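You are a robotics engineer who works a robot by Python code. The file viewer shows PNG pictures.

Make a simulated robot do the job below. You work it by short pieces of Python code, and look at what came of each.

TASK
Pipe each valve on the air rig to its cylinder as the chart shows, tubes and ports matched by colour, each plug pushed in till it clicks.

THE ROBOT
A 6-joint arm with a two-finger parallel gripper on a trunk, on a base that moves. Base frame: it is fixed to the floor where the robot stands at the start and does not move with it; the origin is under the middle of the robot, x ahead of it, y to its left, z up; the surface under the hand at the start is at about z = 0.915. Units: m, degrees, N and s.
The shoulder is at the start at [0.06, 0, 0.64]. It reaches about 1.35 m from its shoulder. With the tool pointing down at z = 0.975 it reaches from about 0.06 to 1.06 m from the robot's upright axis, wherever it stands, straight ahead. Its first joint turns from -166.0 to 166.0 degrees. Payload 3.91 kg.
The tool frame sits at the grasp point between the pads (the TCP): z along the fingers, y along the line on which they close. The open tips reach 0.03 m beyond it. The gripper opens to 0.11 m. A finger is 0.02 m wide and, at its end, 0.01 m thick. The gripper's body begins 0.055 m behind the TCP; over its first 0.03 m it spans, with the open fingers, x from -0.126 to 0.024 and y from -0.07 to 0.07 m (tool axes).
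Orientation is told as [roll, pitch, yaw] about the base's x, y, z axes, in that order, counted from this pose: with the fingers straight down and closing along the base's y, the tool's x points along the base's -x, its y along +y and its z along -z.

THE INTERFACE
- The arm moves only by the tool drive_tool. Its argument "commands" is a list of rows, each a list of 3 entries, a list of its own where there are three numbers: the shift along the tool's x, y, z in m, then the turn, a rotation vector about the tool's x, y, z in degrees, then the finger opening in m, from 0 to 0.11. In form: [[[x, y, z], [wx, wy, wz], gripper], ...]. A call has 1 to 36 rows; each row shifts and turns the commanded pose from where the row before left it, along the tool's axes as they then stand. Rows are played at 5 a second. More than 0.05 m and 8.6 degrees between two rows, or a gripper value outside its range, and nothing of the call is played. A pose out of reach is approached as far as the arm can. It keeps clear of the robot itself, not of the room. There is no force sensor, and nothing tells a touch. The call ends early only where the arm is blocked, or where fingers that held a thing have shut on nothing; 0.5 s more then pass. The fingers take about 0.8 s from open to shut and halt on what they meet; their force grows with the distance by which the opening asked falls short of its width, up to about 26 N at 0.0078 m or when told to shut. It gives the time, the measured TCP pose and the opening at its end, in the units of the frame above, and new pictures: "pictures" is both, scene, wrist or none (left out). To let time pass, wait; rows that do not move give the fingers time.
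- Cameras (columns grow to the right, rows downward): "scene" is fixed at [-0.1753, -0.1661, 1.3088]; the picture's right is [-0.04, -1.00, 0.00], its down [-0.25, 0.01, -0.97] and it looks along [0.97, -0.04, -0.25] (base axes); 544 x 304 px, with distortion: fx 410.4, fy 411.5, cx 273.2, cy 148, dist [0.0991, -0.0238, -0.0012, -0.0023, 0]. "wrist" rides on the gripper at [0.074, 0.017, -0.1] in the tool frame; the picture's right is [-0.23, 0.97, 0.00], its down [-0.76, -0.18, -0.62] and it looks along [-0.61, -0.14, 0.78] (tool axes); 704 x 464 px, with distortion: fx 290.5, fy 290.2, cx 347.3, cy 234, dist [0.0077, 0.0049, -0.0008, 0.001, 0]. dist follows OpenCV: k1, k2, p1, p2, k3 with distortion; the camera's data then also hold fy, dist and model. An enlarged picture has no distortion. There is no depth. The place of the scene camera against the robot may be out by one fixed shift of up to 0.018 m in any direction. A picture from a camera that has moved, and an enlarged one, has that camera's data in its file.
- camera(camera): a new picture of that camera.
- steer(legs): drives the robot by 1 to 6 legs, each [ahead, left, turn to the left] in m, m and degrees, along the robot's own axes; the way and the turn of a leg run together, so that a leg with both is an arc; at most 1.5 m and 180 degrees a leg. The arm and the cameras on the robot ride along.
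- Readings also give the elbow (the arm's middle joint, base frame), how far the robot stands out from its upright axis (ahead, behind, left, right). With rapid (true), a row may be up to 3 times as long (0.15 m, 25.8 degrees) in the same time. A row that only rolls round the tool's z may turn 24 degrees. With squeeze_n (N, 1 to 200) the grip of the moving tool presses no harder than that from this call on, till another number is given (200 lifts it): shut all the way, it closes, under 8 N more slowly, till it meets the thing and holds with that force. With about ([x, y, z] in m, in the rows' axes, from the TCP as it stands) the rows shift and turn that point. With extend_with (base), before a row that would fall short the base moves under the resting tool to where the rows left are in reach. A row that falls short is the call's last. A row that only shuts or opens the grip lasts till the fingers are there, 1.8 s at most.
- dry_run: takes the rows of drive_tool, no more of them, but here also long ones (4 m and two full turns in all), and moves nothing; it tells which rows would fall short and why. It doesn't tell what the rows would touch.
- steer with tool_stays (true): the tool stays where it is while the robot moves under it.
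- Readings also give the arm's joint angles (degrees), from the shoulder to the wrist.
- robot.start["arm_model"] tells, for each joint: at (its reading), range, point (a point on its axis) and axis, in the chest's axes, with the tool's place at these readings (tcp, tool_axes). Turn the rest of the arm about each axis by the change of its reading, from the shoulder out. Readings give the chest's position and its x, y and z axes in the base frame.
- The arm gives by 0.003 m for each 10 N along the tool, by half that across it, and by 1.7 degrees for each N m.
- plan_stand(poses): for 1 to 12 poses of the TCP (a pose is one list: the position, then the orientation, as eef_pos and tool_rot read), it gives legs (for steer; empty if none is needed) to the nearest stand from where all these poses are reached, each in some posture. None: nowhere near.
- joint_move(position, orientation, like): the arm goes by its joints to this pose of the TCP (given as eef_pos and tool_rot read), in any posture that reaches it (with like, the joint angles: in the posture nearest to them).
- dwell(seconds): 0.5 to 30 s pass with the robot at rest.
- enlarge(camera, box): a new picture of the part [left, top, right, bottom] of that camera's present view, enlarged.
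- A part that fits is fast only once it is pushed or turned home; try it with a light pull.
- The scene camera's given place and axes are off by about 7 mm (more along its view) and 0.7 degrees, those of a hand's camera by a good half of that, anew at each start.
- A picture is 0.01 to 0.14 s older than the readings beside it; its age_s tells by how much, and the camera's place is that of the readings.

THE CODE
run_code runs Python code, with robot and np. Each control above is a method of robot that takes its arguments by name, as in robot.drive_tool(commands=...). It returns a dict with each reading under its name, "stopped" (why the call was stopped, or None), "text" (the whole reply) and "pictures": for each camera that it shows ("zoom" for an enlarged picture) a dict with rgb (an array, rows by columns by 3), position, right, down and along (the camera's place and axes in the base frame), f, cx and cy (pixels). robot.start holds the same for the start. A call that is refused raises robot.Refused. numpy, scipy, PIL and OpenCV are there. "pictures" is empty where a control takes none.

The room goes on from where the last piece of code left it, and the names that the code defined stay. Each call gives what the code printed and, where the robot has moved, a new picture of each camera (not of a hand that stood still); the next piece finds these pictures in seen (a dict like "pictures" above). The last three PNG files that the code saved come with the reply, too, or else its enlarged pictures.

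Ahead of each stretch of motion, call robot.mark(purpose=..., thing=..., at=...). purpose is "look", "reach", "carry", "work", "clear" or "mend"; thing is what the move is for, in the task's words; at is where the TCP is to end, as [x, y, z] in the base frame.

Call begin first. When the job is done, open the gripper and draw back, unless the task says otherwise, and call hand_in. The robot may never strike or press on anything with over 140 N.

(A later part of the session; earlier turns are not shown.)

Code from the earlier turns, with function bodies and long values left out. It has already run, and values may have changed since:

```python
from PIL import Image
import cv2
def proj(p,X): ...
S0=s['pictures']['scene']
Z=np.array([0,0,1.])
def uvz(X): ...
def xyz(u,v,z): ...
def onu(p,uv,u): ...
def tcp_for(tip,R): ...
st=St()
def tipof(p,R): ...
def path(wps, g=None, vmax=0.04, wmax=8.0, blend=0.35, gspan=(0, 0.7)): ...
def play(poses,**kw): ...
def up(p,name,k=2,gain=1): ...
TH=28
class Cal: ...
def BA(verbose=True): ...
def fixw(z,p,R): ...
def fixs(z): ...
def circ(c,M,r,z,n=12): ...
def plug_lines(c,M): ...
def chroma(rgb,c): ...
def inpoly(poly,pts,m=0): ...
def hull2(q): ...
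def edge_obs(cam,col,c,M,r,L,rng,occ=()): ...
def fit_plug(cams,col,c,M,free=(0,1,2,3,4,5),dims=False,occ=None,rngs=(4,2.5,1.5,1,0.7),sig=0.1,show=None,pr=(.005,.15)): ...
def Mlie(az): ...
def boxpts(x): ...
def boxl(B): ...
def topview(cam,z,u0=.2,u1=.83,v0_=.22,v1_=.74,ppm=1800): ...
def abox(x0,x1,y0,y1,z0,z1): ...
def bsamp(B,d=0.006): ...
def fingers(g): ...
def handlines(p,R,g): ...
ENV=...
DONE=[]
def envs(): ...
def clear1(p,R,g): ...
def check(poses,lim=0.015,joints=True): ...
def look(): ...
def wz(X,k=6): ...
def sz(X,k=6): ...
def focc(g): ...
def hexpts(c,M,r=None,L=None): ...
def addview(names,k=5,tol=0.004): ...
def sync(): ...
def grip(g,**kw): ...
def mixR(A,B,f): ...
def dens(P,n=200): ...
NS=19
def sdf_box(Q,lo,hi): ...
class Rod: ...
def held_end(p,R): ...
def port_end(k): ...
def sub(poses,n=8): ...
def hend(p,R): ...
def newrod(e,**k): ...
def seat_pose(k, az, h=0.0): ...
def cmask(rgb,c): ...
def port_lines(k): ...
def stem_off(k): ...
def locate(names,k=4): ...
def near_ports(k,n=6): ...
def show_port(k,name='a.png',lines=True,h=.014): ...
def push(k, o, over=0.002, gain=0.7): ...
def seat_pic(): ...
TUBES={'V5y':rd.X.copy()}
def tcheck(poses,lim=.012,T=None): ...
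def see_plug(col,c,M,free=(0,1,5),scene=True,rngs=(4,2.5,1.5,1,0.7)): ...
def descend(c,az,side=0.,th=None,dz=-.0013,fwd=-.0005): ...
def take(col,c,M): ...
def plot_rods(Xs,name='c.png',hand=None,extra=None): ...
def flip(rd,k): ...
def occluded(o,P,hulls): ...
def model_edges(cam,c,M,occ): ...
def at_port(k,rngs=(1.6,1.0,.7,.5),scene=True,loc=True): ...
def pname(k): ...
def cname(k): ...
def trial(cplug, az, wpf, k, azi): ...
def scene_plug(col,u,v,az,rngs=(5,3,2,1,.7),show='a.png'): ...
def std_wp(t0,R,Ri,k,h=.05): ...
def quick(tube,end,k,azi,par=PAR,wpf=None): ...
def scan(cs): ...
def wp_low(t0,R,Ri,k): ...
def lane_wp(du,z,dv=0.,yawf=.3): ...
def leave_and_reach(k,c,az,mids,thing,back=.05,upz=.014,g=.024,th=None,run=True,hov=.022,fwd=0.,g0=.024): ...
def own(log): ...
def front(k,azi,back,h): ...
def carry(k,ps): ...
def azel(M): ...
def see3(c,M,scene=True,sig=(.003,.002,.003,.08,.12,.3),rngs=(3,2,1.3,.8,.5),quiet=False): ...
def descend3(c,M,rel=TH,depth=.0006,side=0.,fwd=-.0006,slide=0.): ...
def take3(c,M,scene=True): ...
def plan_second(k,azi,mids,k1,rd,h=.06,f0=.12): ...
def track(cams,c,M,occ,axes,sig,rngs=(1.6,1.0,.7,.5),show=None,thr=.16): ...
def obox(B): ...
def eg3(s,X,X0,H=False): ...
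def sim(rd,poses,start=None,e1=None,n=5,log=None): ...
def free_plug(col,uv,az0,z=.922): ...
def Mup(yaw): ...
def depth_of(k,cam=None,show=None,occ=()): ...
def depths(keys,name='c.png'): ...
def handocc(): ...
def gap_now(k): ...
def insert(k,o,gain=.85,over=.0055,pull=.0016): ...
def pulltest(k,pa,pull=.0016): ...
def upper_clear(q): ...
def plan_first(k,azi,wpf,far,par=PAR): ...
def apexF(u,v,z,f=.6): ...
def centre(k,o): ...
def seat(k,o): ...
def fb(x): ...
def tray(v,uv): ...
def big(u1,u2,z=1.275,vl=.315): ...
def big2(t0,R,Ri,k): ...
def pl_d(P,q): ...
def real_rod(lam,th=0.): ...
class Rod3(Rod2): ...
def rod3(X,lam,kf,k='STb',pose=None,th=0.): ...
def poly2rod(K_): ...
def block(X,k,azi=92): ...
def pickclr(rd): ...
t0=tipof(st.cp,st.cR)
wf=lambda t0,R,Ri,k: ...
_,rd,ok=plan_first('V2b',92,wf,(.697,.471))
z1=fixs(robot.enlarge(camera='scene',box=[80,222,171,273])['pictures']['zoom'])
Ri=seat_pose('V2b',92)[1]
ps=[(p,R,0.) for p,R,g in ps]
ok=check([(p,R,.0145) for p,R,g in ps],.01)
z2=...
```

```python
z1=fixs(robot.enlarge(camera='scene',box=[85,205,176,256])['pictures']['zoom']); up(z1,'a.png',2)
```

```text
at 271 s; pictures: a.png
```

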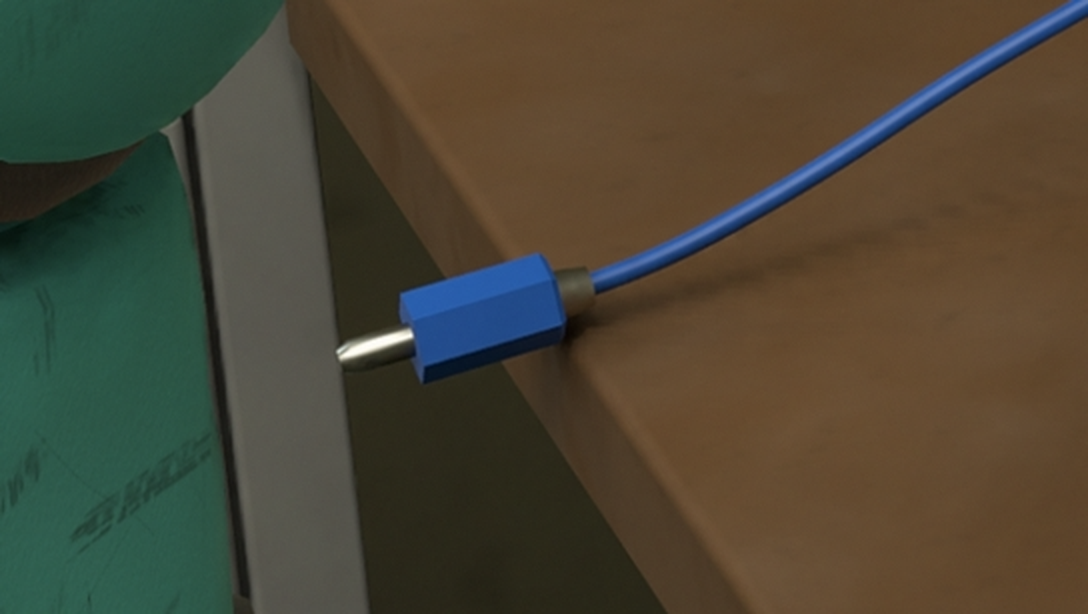

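```python
sync()
ps=path([(xyz(.550,.587,1.009),Ri)],vmax=.008); ps=[(p,R,0.) for p,R,g in ps]; ok=check([(p,R,.0145) for p,R,g in ps],.01)
if ok:
    play(ps); Wf=look(); zS=sz(xyz(.56,.59,1.01),5); up(zS,'a.png',2)
    z1=fixs(robot.enlarge(camera='scene',box=[85,205,176,256])['pictures']['zoom']); up(z1,'b.png',2)
```

```text
rows 4 near: {'fing/plugV1b': (9.7, 2)}
 q min [  3.   3. 103. -67.  54.  90.] max [  4.   3. 104. -67.  55.  91.] step [1. 0. 0. 0. 1. 0.]
t 271.9 tip [0.5498 0.5884 1.0081] err mm [-0.2  1.4 -0.9] rot err [ 0.11  0.04 -0.05] gap 0.0145 q [4.3, 2.6, 0.0, 103.6, -66.9, 53.9, 90.3]
at 272 s; pictures: scene, wrist, a.png, b.png
```

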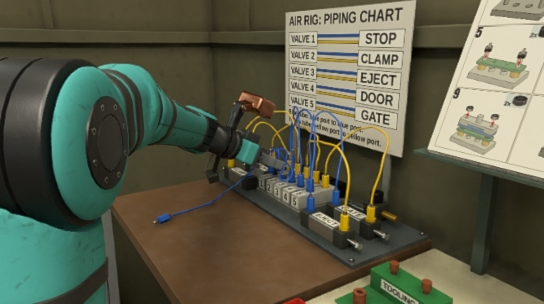

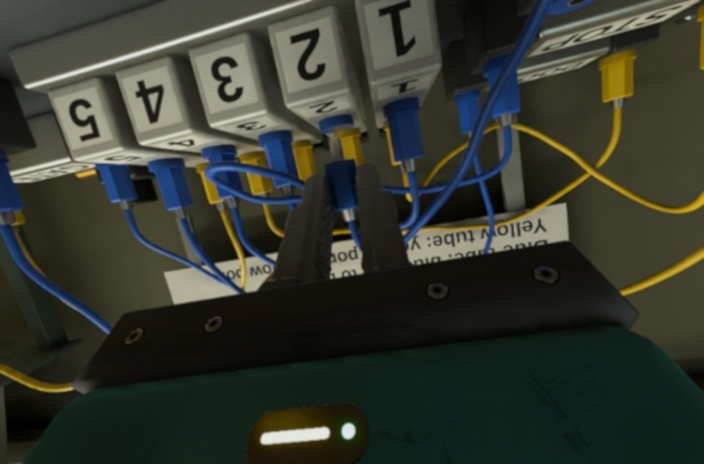

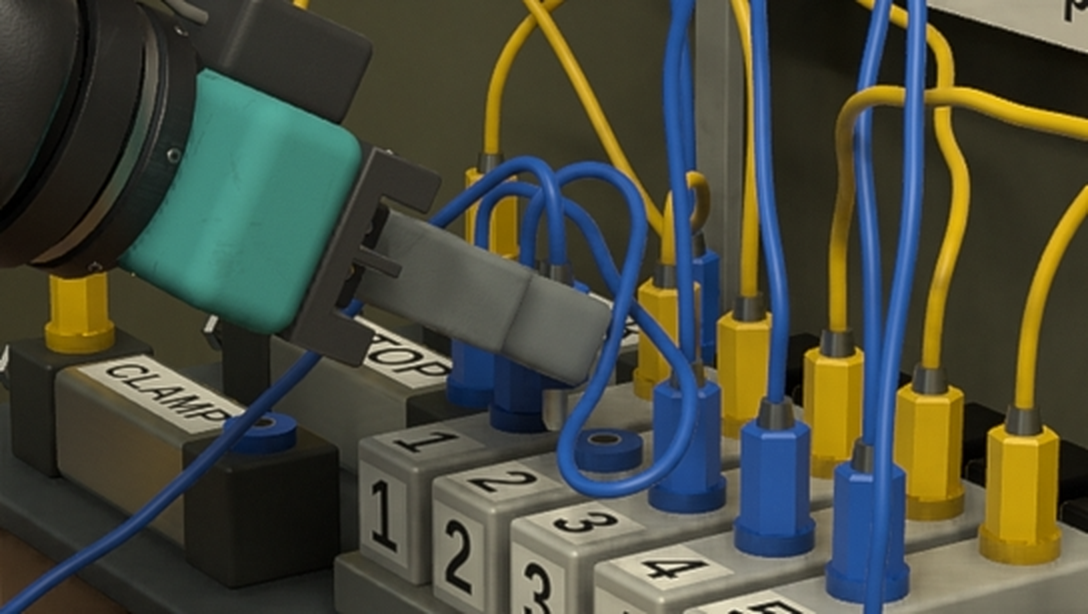

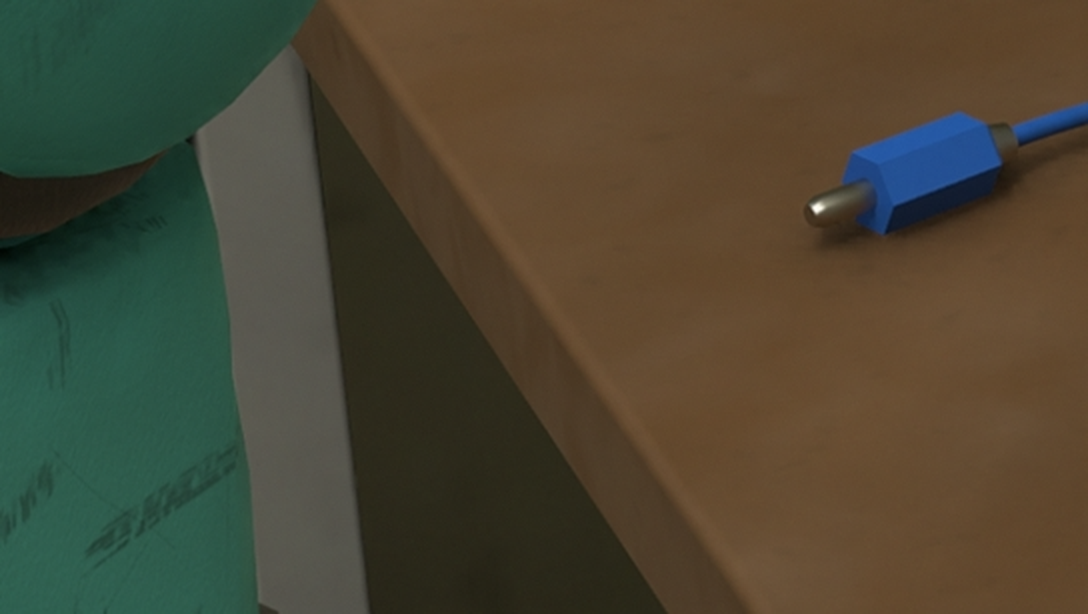

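```python
sync()
ps=path([seat_pose('V2b',92,.018)],vmax=.01); ps=[(p,R,0.) for p,R,g in ps]; ok=check([(p,R,.0145) for p,R,g in ps],.01)
if ok:
    o=carry('V2b',ps); zS=sz(xyz(.56,.59,1.01),5); up(zS,'b.png',2)
```

```text
rows 2 near: {'fing/plugV3b': (9.7, 1), 'fing/plugV1b': (9.4, 1)}
 q min [  4.   3. 103. -67.  53.  90.] max [  5.   4. 104. -67.  54.  90.] step [1. 1. 1. 0. 1. 0.]
t 272.8 tip [0.5492 0.6017 1.009 ] err mm [-0.3  0.1 -0.3] rot err [-0.41 -0.16  0.05] gap 0.0145 q [5.4, 3.1, 0.0, 103.1, -67.1, 52.3, 90.0]
no ports seen
in-hand change mm [ 0.02 -0.92 -0.19] deg [ 0.3 -0.1  0.3] [129, 70] 0.81
stem tip off [-0.41 -0.93  6.46] axis [ 0.002 -0.002 -1.   ]
at 273 s; pictures: scene, wrist, a.png, b.png
```

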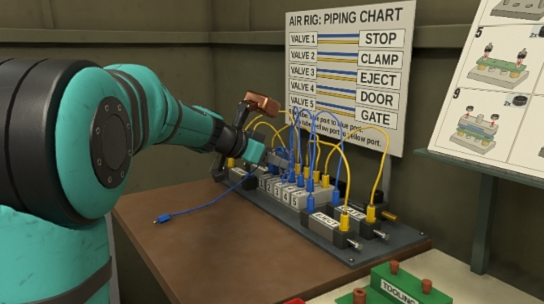

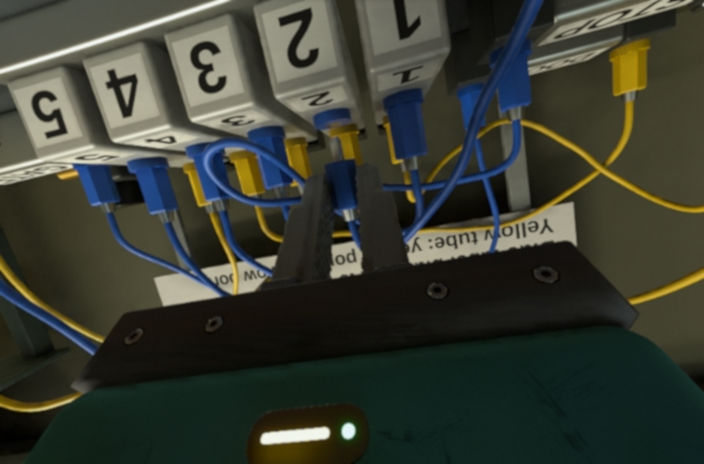

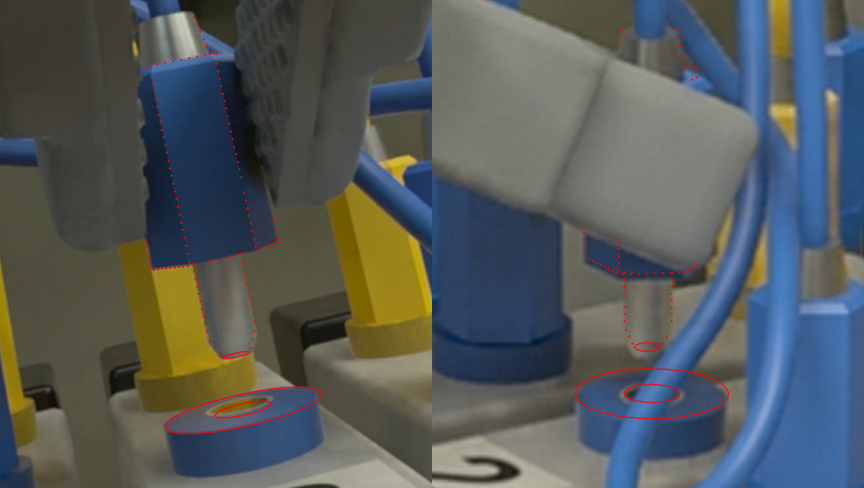

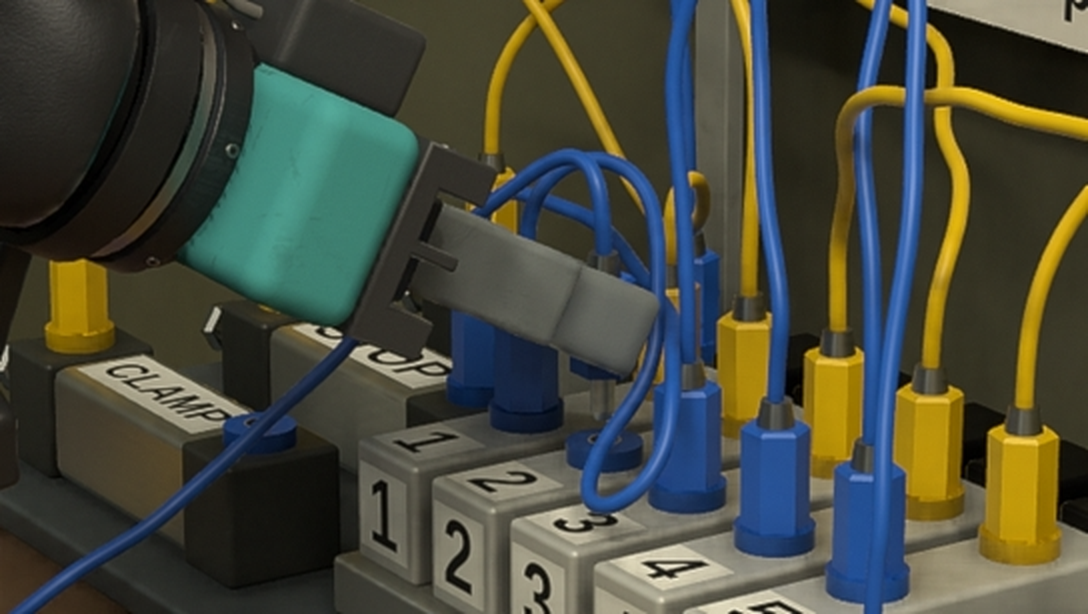

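```python
ok=seat('V2b',o); print(ok)
cP,MP=free_plug('b',(163,219),265)
zS=sz(xyz(.56,.59,1.01),5); up(zS,'c.png',2)
```

```text
t 273.8 tip [0.5501 0.6019 0.9986] err mm [ 0.8 -0.3  0. ] rot err [-0.02 -0.26  0.04] gap 0.0145 q [5.4, 3.4, 0.0, 103.9, -68.2, 51.8, 91.4]
stem tip off [ 0.74 -0.26 -3.76] axis [ 0.002  0.003 -1.   ]
t 274.6 tip [0.5501 0.6025 0.9908] err mm [0.8 0.2 5.3] rot err [ 0.07 -0.56  0.08] gap 0.0145 q [5.3, 3.6, 0.0, 104.8, -69.6, 51.5, 93.2]
stem tip off [  0.2    0.39 -11.84] axis [ 0.002  0.009 -1.   ]
scene gap -0.04 [69] 0.86
t 275.1 tip [0.5503 0.6028 0.9909] err mm [ 1.   0.5 -1.8] rot err [ 0.11  0.14 -0.05] gap 0.0145 q [5.4, 3.6, 0.0, 104.4, -68.2, 51.7, 91.9]
stem tip off [  0.71   0.08 -12.22] axis [-0.    -0.004 -1.   ]
scene gap -0.38 [65] 0.92
True
free plug [0.5943 0.3145 0.922 ] [254.2   0.4] roll -0.7 [182] 0.97
at 275 s; pictures: scene, wrist, a.png, b.png, c.png
```

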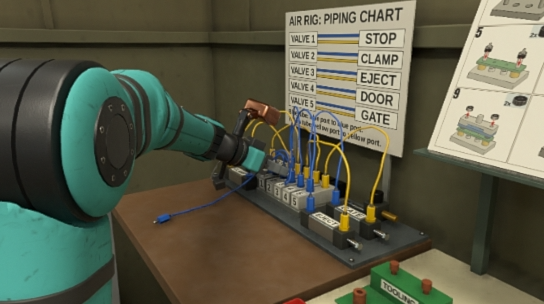

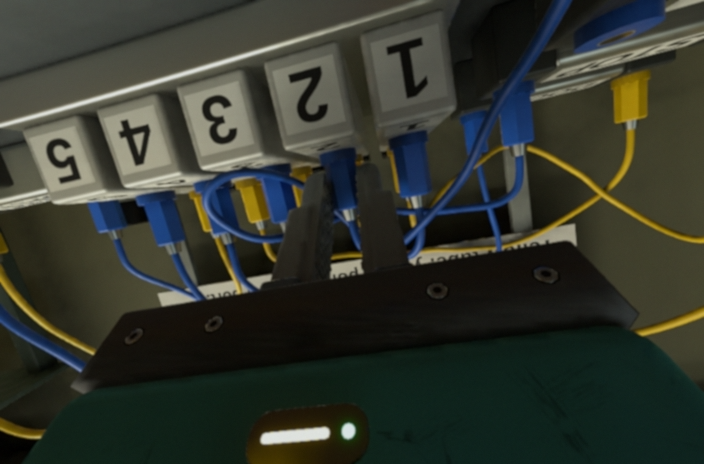

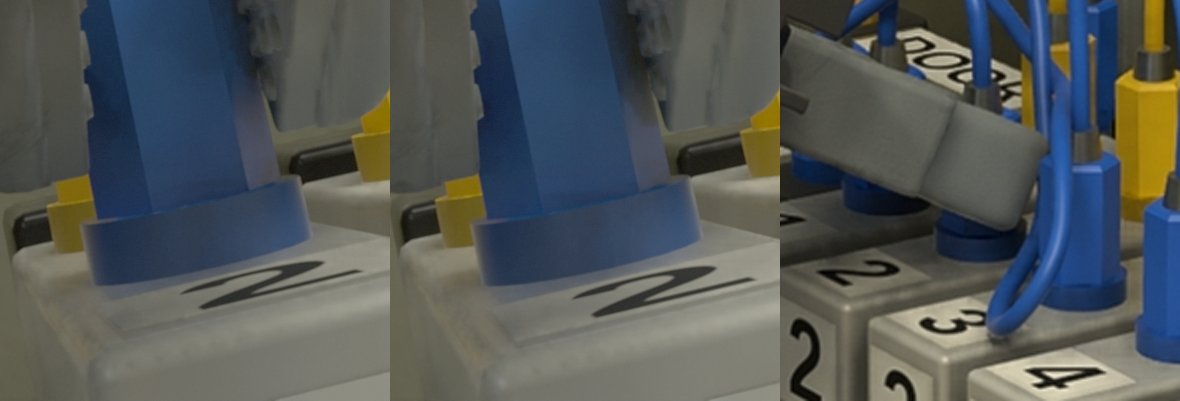

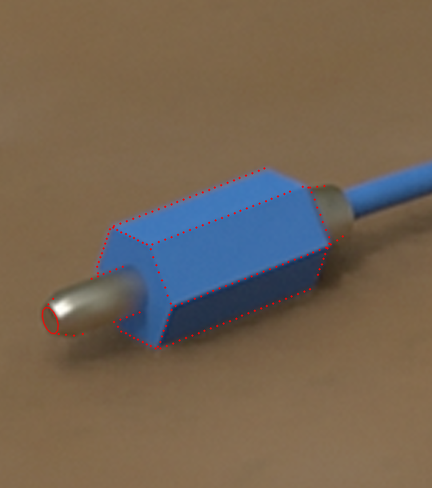

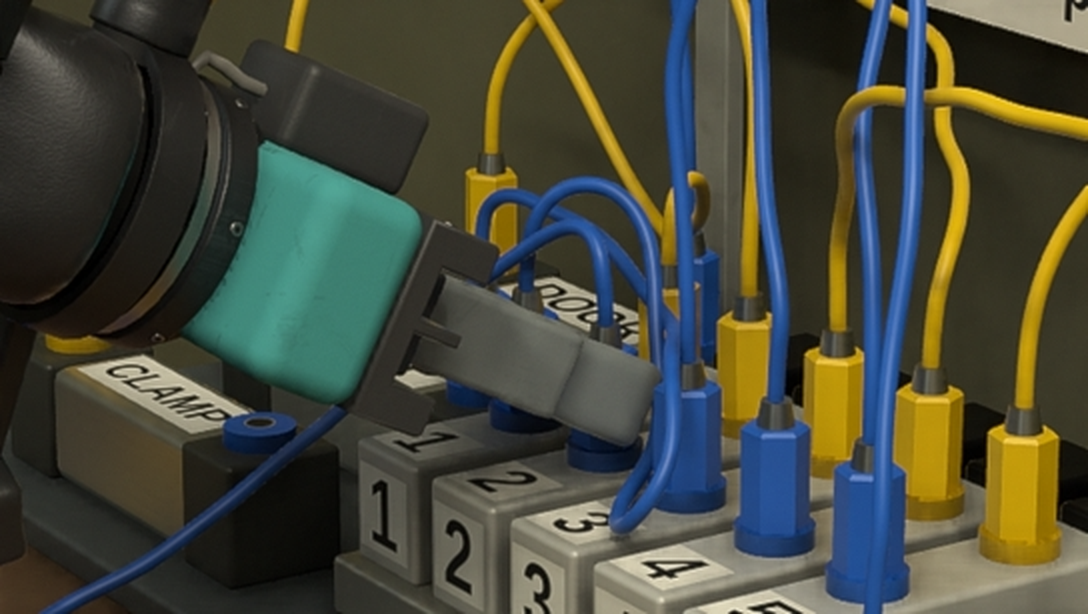

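```python
DONE.append('V2b'); TUBES['cur']=rd.X.copy(); azP,tlP=azel(MP)
ok=leave_and_reach('V2b',cP,azP,[(.555,.50,1.035,.12),(.58,.38,1.025,.65)],'other plug of the blue tube in valve 2',back=.04,upz=.02,g0=.023,th=TH)
if ok: c,M=see3(cP,MP)
depths(['V2b'])
up(sz(xyz(.58,.5,.98),2.2),'b.png')
```

```text
rows 15 near: {'fing/valves': (13.2, 0), 'fing/vports': (7.2, 0), 'fing/plugV3b': (6.2, 0), 'fing/plugV1b': (4.5, 0), 'fing/plugV2b': (2.6, 0)}
 q min [ -1.  -1.  88. -68.  52.  40.] max [  5.  10. 104.  18. 100.  92.] step [2. 2. 2. 9. 5. 7.]
tubes: {'fing/V1b': [(0, -1), (1, 9)], 'copper/cur': [(14, 2)]}
at grip {('copper', 'table'): 11.8, ('fing', 'table'): 1.0}
t 275.6 tip [0.5483 0.6034 0.992 ] err mm [-1.9  0.8  1.2] rot err [-0.    0.24  0.04] gap 0.0223 q [5.5, 3.6, 0.0, 104.2, -67.9, 51.7, 91.5]
t 279.2 tip [0.5942 0.313  0.9462] err mm [-0.1 -1.5  3.5] rot err [-0.21 -0.1  -0.18] gap 0.0223 q [3.7, 9.3, 0.0, 91.9, 18.0, 100.0, 39.6]
plug [0.5954 0.3147 0.9214] az,tilt [254.    0.4] roll -0.3 [171, 180] 0.98 | in tool [-12.2   0.6  50.9] [ 0.881 -0.002  0.473]
V2b gap mm -0.5 [176] 0.9
at 279 s; pictures: scene, wrist, a.png, c.png, b.png
```

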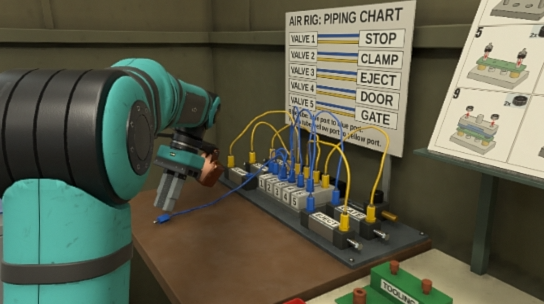

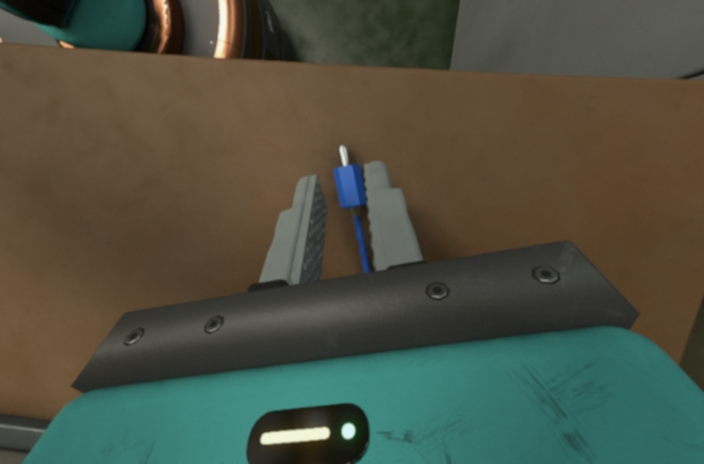

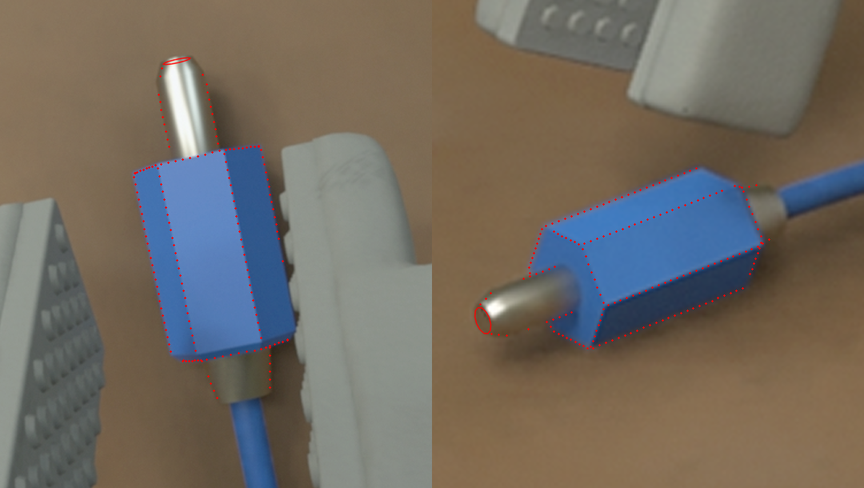

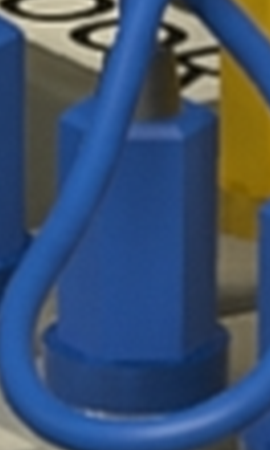

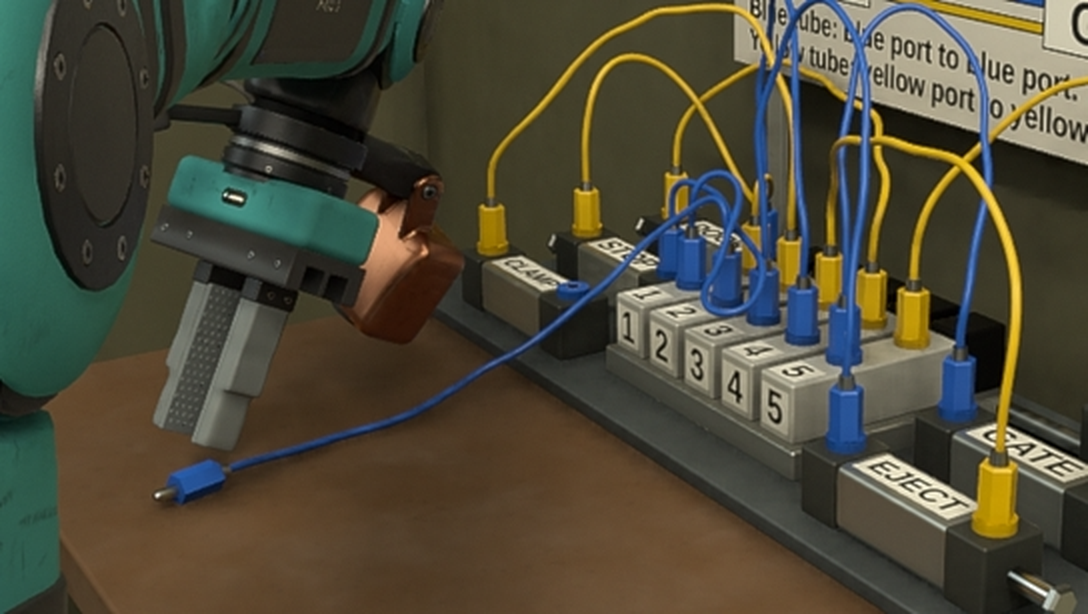

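```python
z5=sz(xyz(.58,.5,.98),2.2)
descend3(c,M,depth=.0004,fwd=-.0018); ok=take3(c,M); print(ok)
z6=sz(xyz(.58,.5,.98),2.2); im=cv2.resize(z6['rgb'].copy(),None,fx=2,fy=2)
cv2.polylines(im,[(proj(z6,np.array([xyz(*x) for x in rd.X]))*2).round().astype(np.int32)],False,(255,0,0),1,cv2.LINE_AA); Image.fromarray(im).save('b.png'); print(rd.X.round(3))
```

```text
rows 3 near: {'fing/table': (1.4, 2)}
t 280.1 tip [0.5954 0.3167 0.9206] err mm [-0.5  0.3 -0.4] rot err [-0.04  0.11  0.07] gap 0.0223 q [3.7, 9.9, 0.0, 93.7, 17.5, 97.8, 38.9]
plug [0.5953 0.3151 0.9215] az,tilt [254.3   0.3] roll -0.4 [172, 130] 0.96 | in tool [ 2.2  0.2 30.3] [0.883 0.005 0.47 ]
t 280.7 tip [0.5954 0.3169 0.9203] err mm [-0.5  0.4 -0.7] rot err [-0.04  0.31  0.07] gap 0.0148 q [3.7, 10.0, 0.0, 93.7, 17.5, 97.9, 38.9]
plug [0.5956 0.3147 0.9214] az,tilt [253.9   1. ] roll 0.4 [139, 125] 0.96 | in tool [ 2.1 -0.1 30.3] [ 0.876 -0.003  0.483]
True
[[0.55  0.601 0.978]
 [0.55  0.601 1.009]
 [0.553 0.598 1.027]
 [0.564 0.59  1.041]
 [0.579 0.579 1.046]
 [0.594 0.567 1.044]
 [0.606 0.554 1.037]
 [0.615 0.54  1.027]
 [0.623 0.527 1.015]
 [0.628 0.514 1.002]
 [0.631 0.501 0.989]
 [0.633 0.487 0.976]
 [0.633 0.472 0.964]
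 [0.631 0.457 0.952]
 [0.629 0.44  0.943]
 [0.625 0.423 0.935]
 [0.621 0.405 0.929]
 [0.616 0.387 0.925]
 [0.61  0.369 0.923]
 [0.605 0.351 0.922]
 [0.599 0.333 0.922]
 [0.589 0.303 0.922]]
at 281 s; pictures: scene, wrist, a.png, b.png
```

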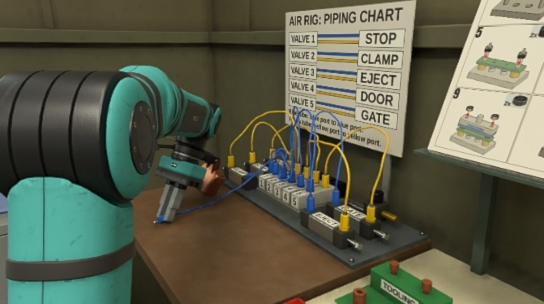

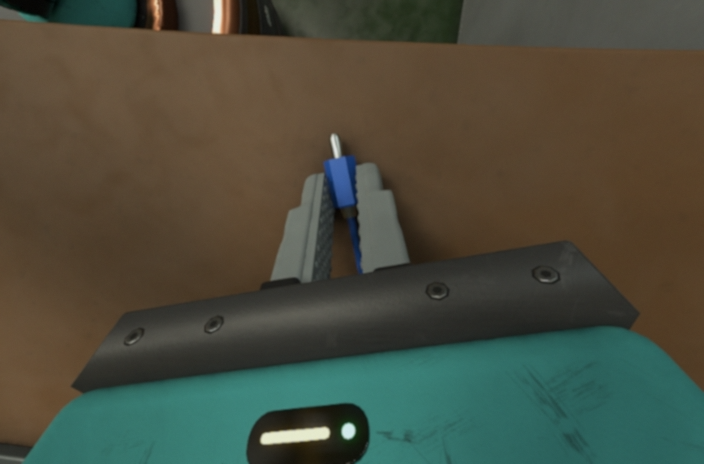

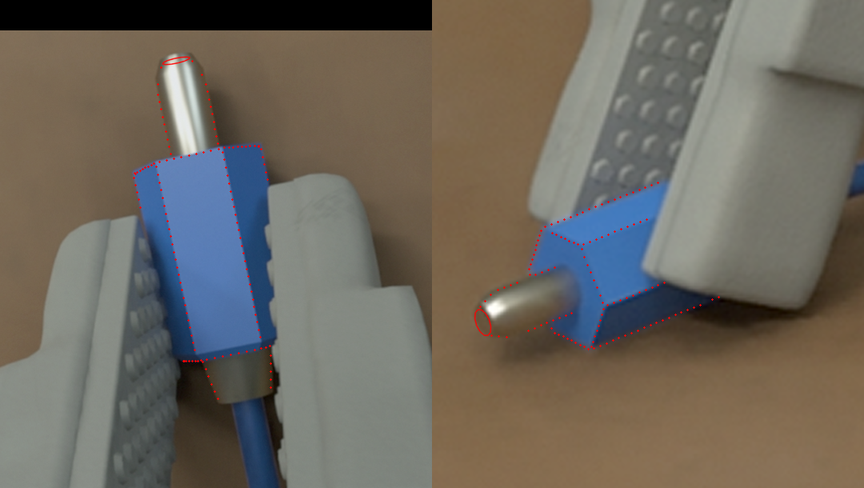

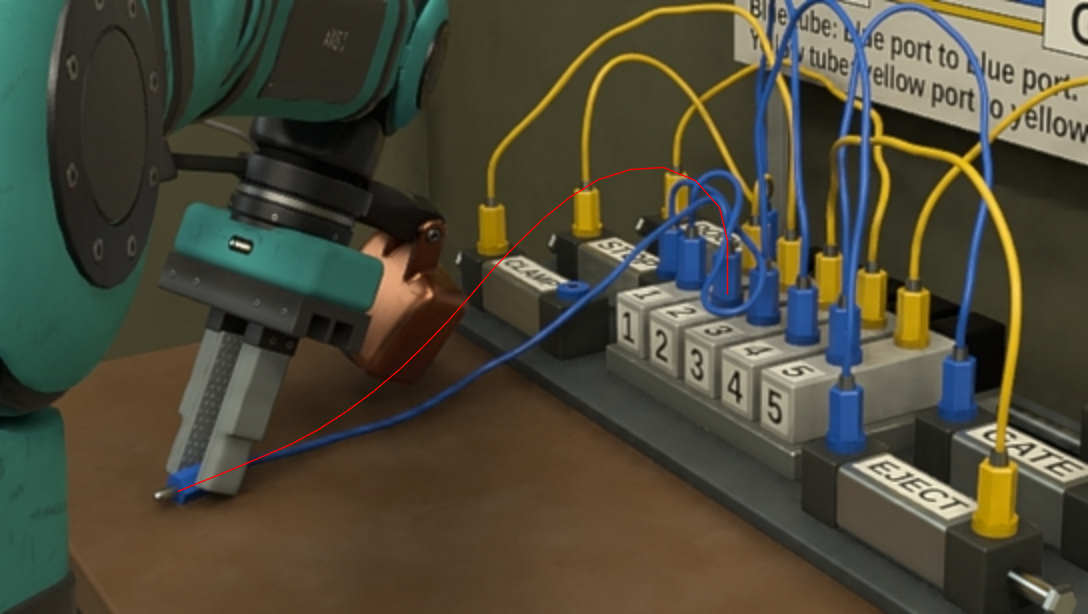

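```python
TUBES.pop('cur',None); sync()
Sp=np.array([(330,440),(400,418),(460,385),(520,350),(580,305),(630,257),(675,217),(708,199),(724,215)])/2
e=hend(st.cp,st.cR)
for ub in (.625,.635,.645):
    us=np.array([.612,.622,.630,.633,.628,.612,.588,.562,.551]); us=us+(ub-.633)*np.array([.2,.6,.9,1,1,.8,.4,.1,0])
    K_=np.array([e[0][1]]+[uvz(onu(z6,q,u)) for q,u in zip(Sp,us)]+[port_end('V2b')[1]]); K_[:,2]=np.maximum(K_[:,2],.917)
    s=np.r_[0,np.cumsum(np.linalg.norm(np.diff(K_,axis=0),axis=1))]; print(ub,s[-1])
    if ub==.635: K5=K_; s5=s
print(K5.round(3))
X5=np.vstack([e[0][0],np.array([np.interp(np.linspace(0,s5[-1],NS+1),s5,K5[:,i]) for i in range(3)]).T,port_end('V2b')[0]])
mods=[rod3(X5,lam,kf,k='V2b',th=np.radians(th)) for lam,kf,th in ((.09,22,0),(.11,25,-40))]
t0=tipof(st.cp,st.cR); Ri=seat_pose('CLb',98)[1]
cands=dict(std=[(.595,.317,.96,.12),(.63,.46,1.02,.85),(.642,.535,1.006,1)],
 hi=[(.605,.31,.97,.05),(.66,.33,1.11,.2),(.67,.42,1.09,.7),(.652,.52,1.02,1)],
 hi2=[(.605,.31,.97,.05),(.66,.35,1.17,.25),(.68,.44,1.13,.7),(.655,.53,1.03,1)],
 mid=[(.605,.305,.97,.1),(.65,.31,1.06,.4),(.67,.42,1.04,.9),(.652,.52,1.012,1)],
 hi3=[(.60,.31,.97,.05),(.62,.33,1.12,.2),(.635,.43,1.10,.7),(.642,.53,1.025,1)])
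fin_={}; PS={}
for nm,w in cands.items():
    ps=path([(xyz(*a[:3]),mixR(st.cR,Ri,a[3])) for a in w]+[seat_pose('CLb',98,.018)]); PS[nm]=ps; print(nm); check([(p,R,.0145) for p,R,g in ps],.01)
    for j,(r,e1) in enumerate(mods):
        log=[]; r_=sim(r,ps,e1=e1,n=3,log=log); fin_[nm,j]=r_.X; print('   top',r_.X[r_.X[:,2].argmax()].round(3),'mid',r_.X[10].round(3),block(r_.X,'CLb',98),'span',max(np.linalg.norm(l[0][1]-l[0][-2]) for l in log).round(3))
for j in range(2): plot_rods([fin_[nm,j] for nm in cands]+[X5],'abc'[j]+'.png')
```

```text
0.625 0.3569044619770277
0.635 0.37068947072836056
0.645 0.385511637095962
[[0.601 0.334 0.922]
 [0.612 0.392 0.919]
 [0.623 0.437 0.917]
 [0.632 0.478 0.924]
 [0.635 0.517 0.936]
 [0.63  0.554 0.957]
 [0.614 0.578 0.986]
 [0.589 0.593 1.013]
 [0.562 0.597 1.029]
 [0.551 0.6   1.023]
 [0.55  0.6   1.009]]
std
rows 14 near: {'fing/table': (7.9, 0)}
 q min [ -7.   5.  91. -65.  66.  39.] max [ 4. 11. 95. 18. 98. 95.] step [2. 2. 1. 8. 3. 6.]
   top [0.681 0.618 1.065] mid [0.657 0.686 1.059] 22 span 0.281
   top [0.676 0.649 1.083] mid [0.655 0.68  1.078] 22 span 0.281
hi
rows 17 near: {}
 q min [ -8.   9.  69. -65.  66.  39.] max [  4.  13.  94.  18. 106.  95.] step [2. 1. 5. 8. 5. 7.]
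   top [0.679 0.638 1.071] mid [0.664 0.688 1.058] 22 span 0.29
   top [0.672 0.645 1.094] mid [0.659 0.68  1.086] 22 span 0.29
hi2
rows 18 near: {}
 q min [ -7.   9.  59. -65.  66.  39.] max [  4.  15.  94.  18. 111.  95.] step [1. 1. 6. 8. 6. 8.]
   top [0.676 0.635 1.075] mid [0.666 0.687 1.062] 22 span 0.299
   top [0.669 0.641 1.099] mid [0.659 0.677 1.093] 22 span 0.299
mid
rows 16 near: {}
 q min [-12.   6.  82. -65.  66.  39.] max [ 4. 11. 94. 18. 98. 95.] step [3. 1. 3. 8. 3. 5.]
   top [0.678 0.638 1.071] mid [0.662 0.689 1.061] 22 span 0.294
   top [0.672 0.646 1.093] mid [0.659 0.68  1.086] 22 span 0.294
hi3
rows 17 near: {}
 q min [ -6.   6.  72. -65.  66.  39.] max [  4.  11.  94.  18. 106.  95.] step [1. 2. 5. 8. 5. 7.]
   top [0.682 0.618 1.064] mid [0.671 0.682 1.039] 22 span 0.282
   top [0.681 0.629 1.082] mid [0.668 0.679 1.065] 22 span 0.282
at 281 s; pictures: a.png, b.png
```

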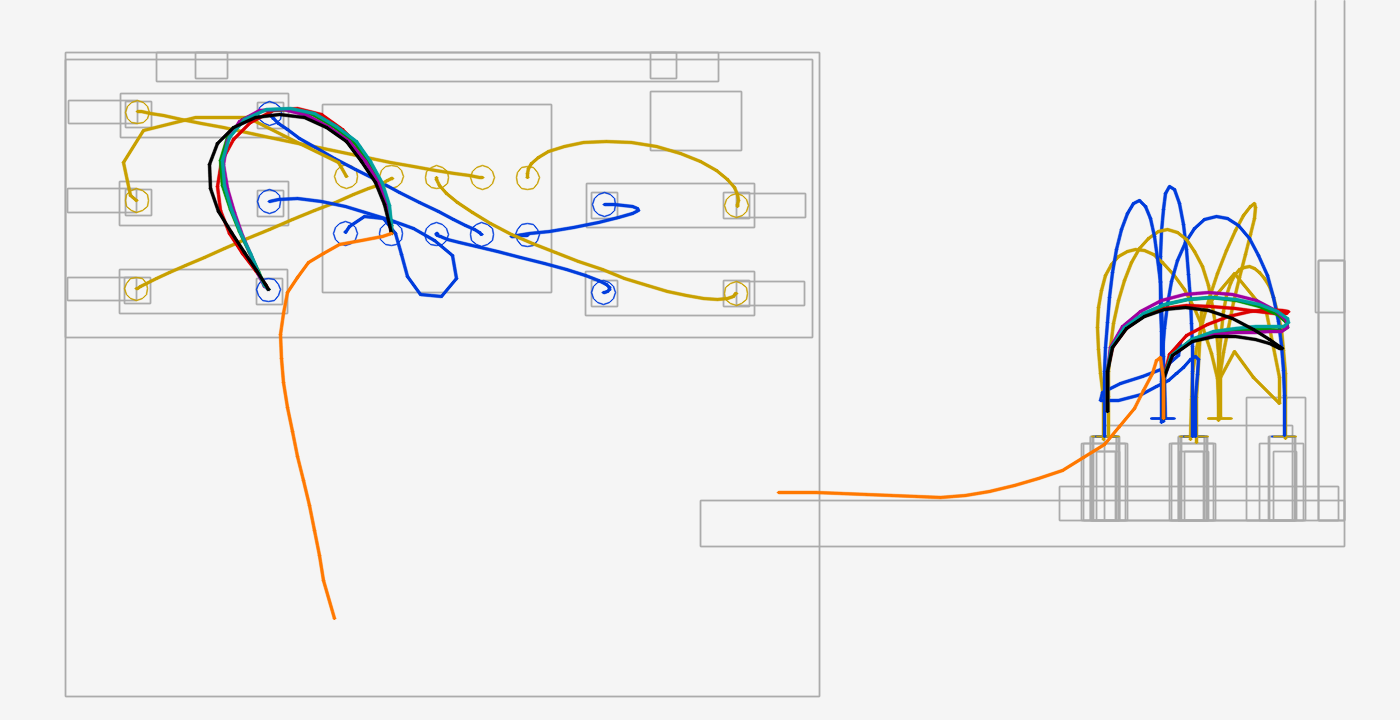

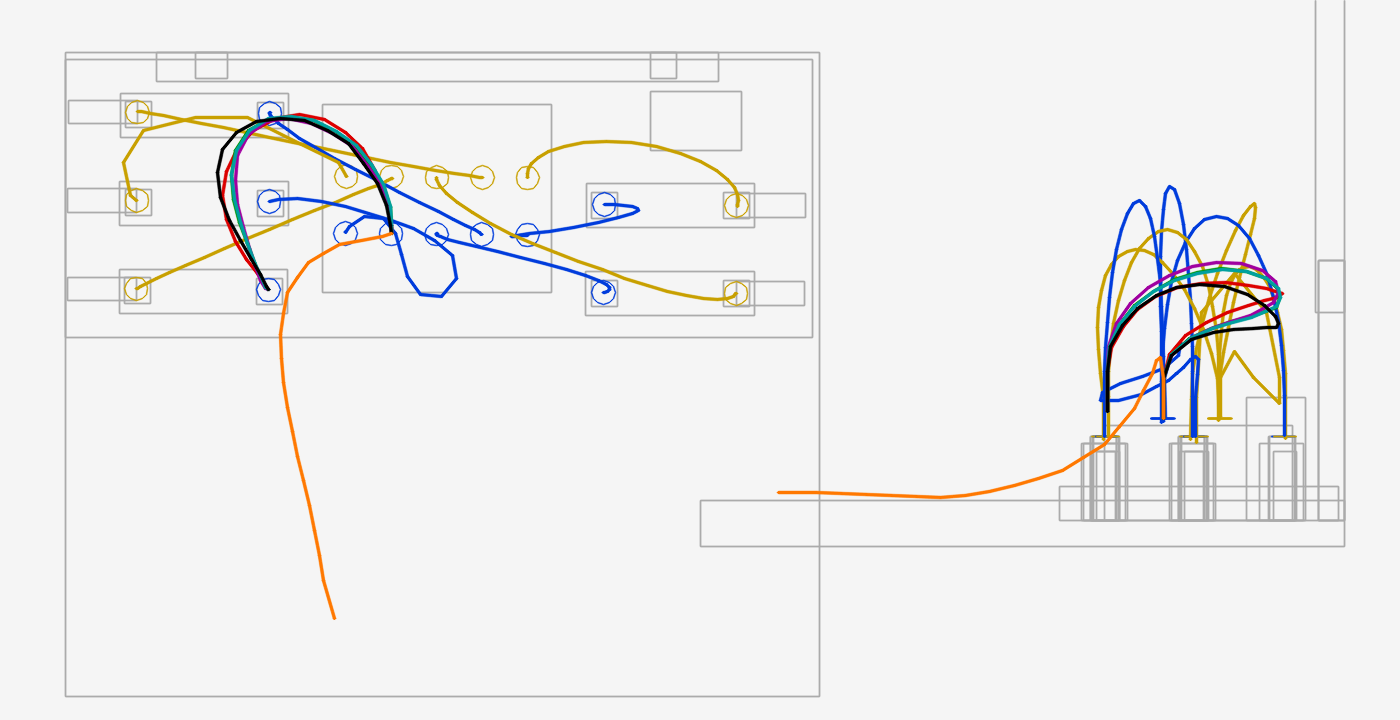

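```python
w=[(.607,.308,.97,.05),(.695,.31,1.105,.25),(.69,.42,1.08,.75),(.655,.525,1.018,1)]
ps=path([(xyz(*a[:3]),mixR(st.cR,Ri,a[3])) for a in w]+[seat_pose('CLb',98,.018)]); ps=[(p,R,0.) for p,R,g in ps]
pg=[(p,R,.0145) for p,R,g in ps]+[(tcp_for(*seat_pose('CLb',98,-.002)),Ri,.0145)]
ok=check(pg,.012); tcheck(pg)
sp=[np.linalg.norm(held_end(p,R)[1]-port_end('V2b')[1]) for p,R,g in ps]; print(np.round(sp,3))
if ok and max(sp)<.322: o=carry('CLb',ps)
```

```text
rows 18 near: {'fing/table': (10.2, 0), 'fing/CL': (8.5, 17), 'fing/portCLb': (3.0, 17)}
 q min [-10.  10.  67. -66.  65.  39.] max [  4.  14.  96.  18. 104.  97.] step [2. 1. 6. 8. 4. 6.]
tubes: {}
[0.284 0.284 0.288 0.296 0.31  0.318 0.314 0.299 0.285 0.27  0.256 0.236 0.209 0.177 0.145 0.116 0.104]
t 284.7 tip [0.6419 0.5557 0.9966] err mm [-1.8 -2.4  0.4] rot err [ 0.2  -0.06  0.  ] gap 0.0148 q [-3.0, 10.6, 0.0, 94.7, -65.0, 65.9, 95.1]
located by ['CLb'] shift [-0.18  0.01  0.24] [-0.01  0.   -0.  ] max res 0.1
in-hand change mm [-0.01 -0.14  0.23] deg [1.5 0.1 0.1] [140, 88] 0.98
stem tip off [-1.45 -2.65  7.3 ] axis [ 0.002 -0.024 -1.   ]
at 285 s; pictures: scene, wrist, b.png, a.png
```

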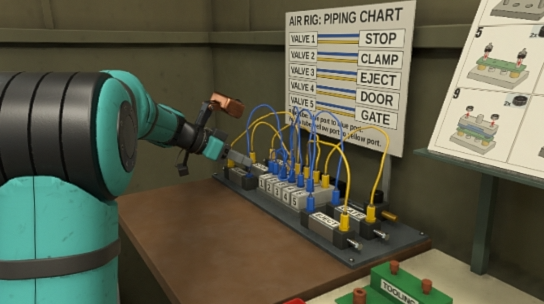

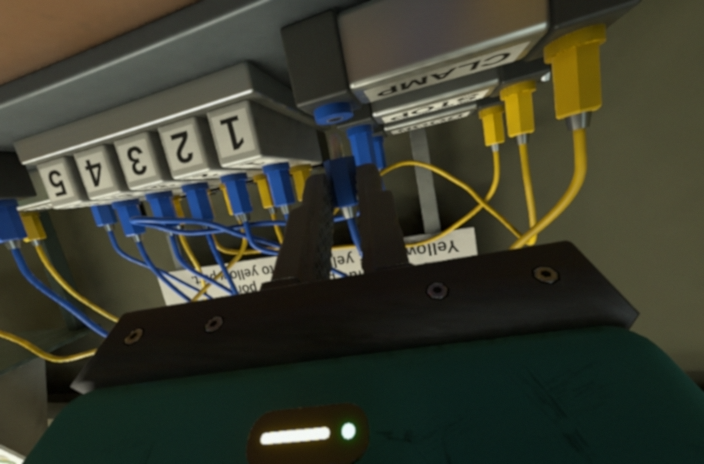

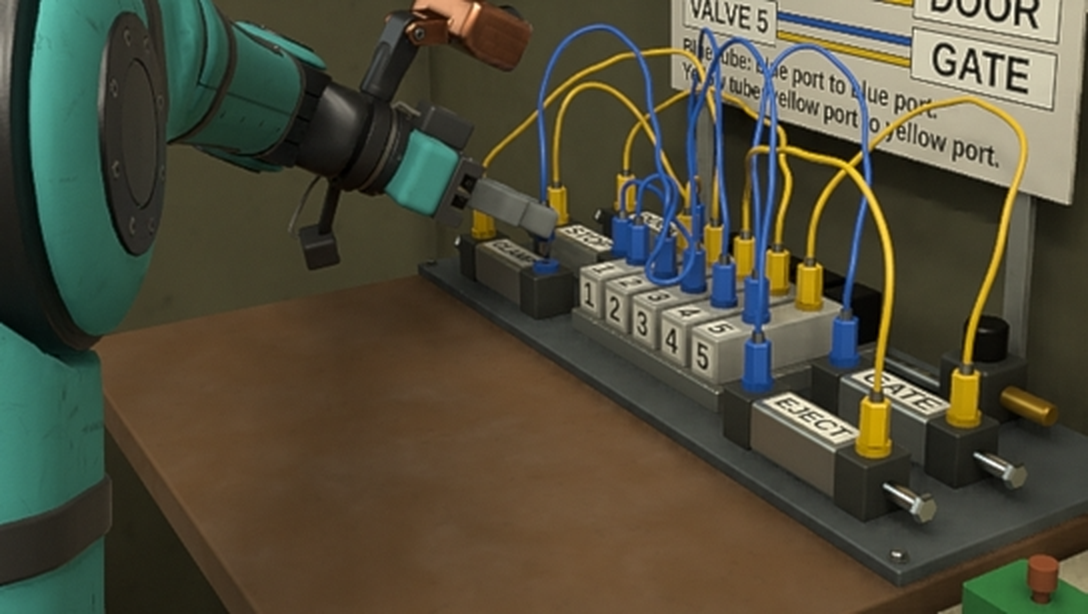

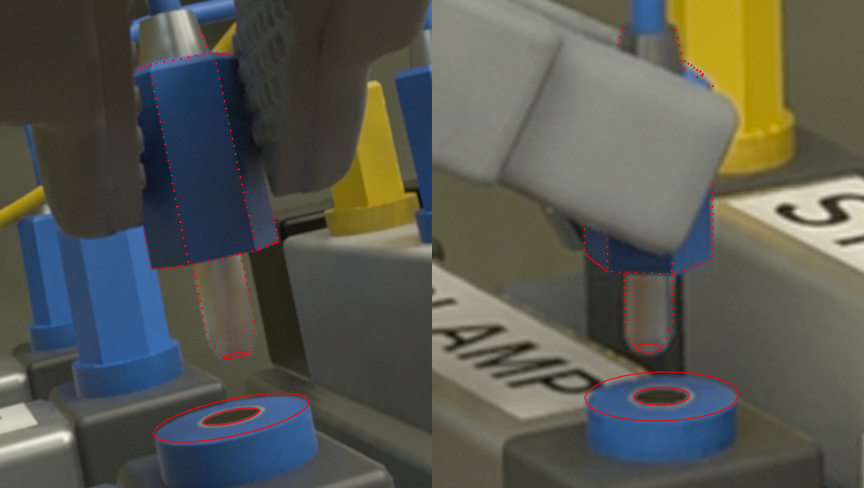

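```python
ok=seat('CLb',o); print(ok)
```

```text
t 285.6 tip [0.645  0.56   0.9928] err mm [ 1.4  1.9 -0.2] rot err [ 0.2   0.16 -0.13] gap 0.0148 q [-3.0, 11.0, 0.0, 95.1, -66.4, 65.8, 96.2]
located by ['CLb'] shift [-0.69 -0.31 -0.56] [ 0.01  0.02 -0.01] max res 0.2
in-hand change mm [ 0.05 -0.31  0.03] deg [ 0.6  0.1 -0.2] [141, 82] 0.98
stem tip off [0.73 0.36 2.15] axis [ 0.001 -0.019 -1.   ]
t 286.3 tip [0.6439 0.5597 0.9852] err mm [ 0.1  0.6 -0.8] rot err [-0.04 -0.3   0.01] gap 0.0148 q [-3.1, 11.1, 0.0, 95.7, -66.9, 65.7, 97.1]
stem tip off [-0.22  0.63 -3.92] axis [ 0.    -0.013 -1.   ]
t 287.1 tip [0.6446 0.5592 0.9769] err mm [0.8 0.1 3.8] rot err [-0.29 -0.8   0.19] gap 0.0148 q [-3.2, 11.3, 0.0, 96.7, -68.0, 65.1, 98.7]
stem tip off [  0.62   0.87 -12.3 ] axis [ 0.004 -0.003 -1.   ]
scene gap -1.35 [74] 0.82
t 287.8 tip [0.6445 0.5594 0.977 ] err mm [ 0.7  0.3 -3.2] rot err [-0.07 -0.1   0.1 ] gap 0.0148 q [-3.1, 11.3, 0.0, 96.4, -67.1, 65.2, 98.0]
stem tip off [  0.8    0.42 -13.24] axis [ 0.002 -0.017 -1.   ]
scene gap -1.28 [79] 0.77
True
at 288 s; pictures: scene, wrist, a.png
```

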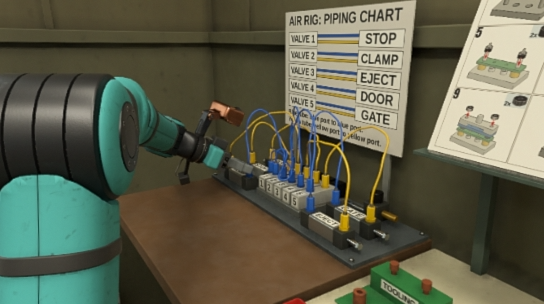

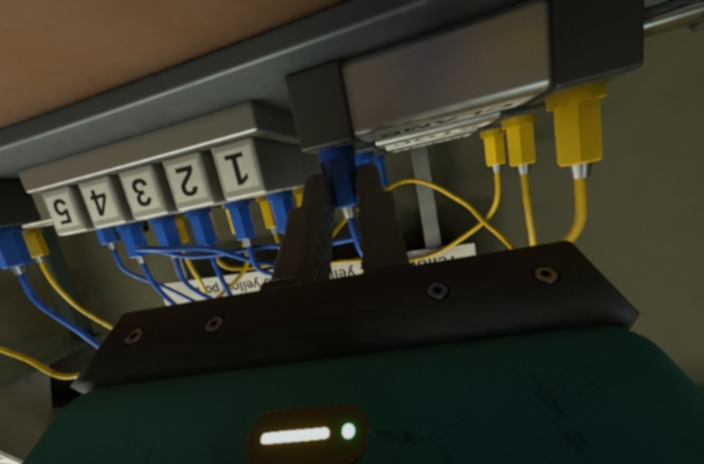

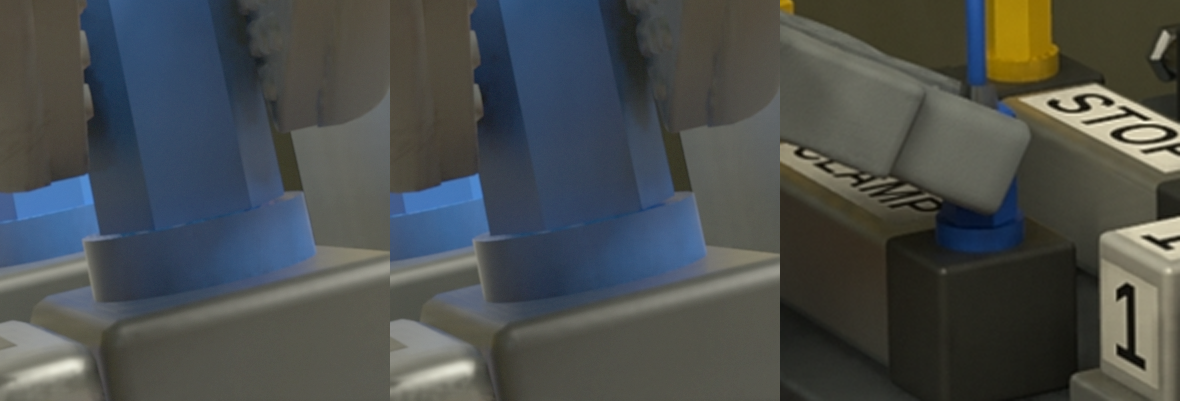

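```python
DONE.append('CLb'); sync(); t0=tipof(st.cp,st.cR); h=st.cR[:,2]*[1,1,0]; h/=np.linalg.norm(h)
gg=st.g; st.g=.026
ps=path([(t0-h*.045+Z*.02,st.cR),(xyz(.655,.39,1.07),st.cR)],g=.07,gspan=(.3,.9)); st.g=gg
ok=check(ps); tcheck(ps)
if ok:
    robot.mark(purpose='clear',thing='plug in '+pname('CLb'),at=ps[-1][0].tolist()); grip(.026); play(ps)
depths(['V1b','V2b','V3b','V4b','V5b'],'a.png'); depths(['V1y','V2y','V3y','V4y','V5y'],'b.png')
up(sz(xyz(.48,.6,1.04),2.4),'c.png')
```

```text
rows 6 near: {'fing/CL': (13.4, 0), 'fing/portCLb': (8.2, 0), 'fing/plugCLb': (3.1, 0)}
 q min [-17.   6.  94. -67.  65.  96.] max [ -3.  11.  96. -63.  81.  98.] step [3. 1. 1. 1. 3. 0.]
tubes: {}
t 288.3 tip [0.6437 0.559  0.9782] err mm [-0.7 -0.3  0.8] rot err [-0.01  0.01  0.02] gap 0.0255 q [-3.1, 11.2, 0.0, 96.4, -67.1, 65.2, 97.9]
t 290.8 tip [0.6531 0.3906 1.0709] err mm [-1.9  0.6  0.9] rot err [-0.08 -0.09 -0.08] gap 0.0696 q [-16.9, 5.0, 0.0, 94.3, -63.4, 80.8, 96.0]
V1b gap mm -0.3 [179] 0.89
V2b gap mm -0.47 [178] 0.83
V3b gap mm -0.38 [181] 0.82
V4b gap mm -0.38 [176] 0.91
V5b gap mm -0.22 [167] 0.95
V1y gap mm -0.0 [161] 0.81
V2y gap mm 0.06 [178] 0.75
V3y gap mm 0.23 [131] 0.76
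V4y gap mm 0.06 [165] 0.88
V5y gap mm -0.09 [182] 0.87
at 291 s; pictures: scene, wrist, a.png, b.png, c.png
```

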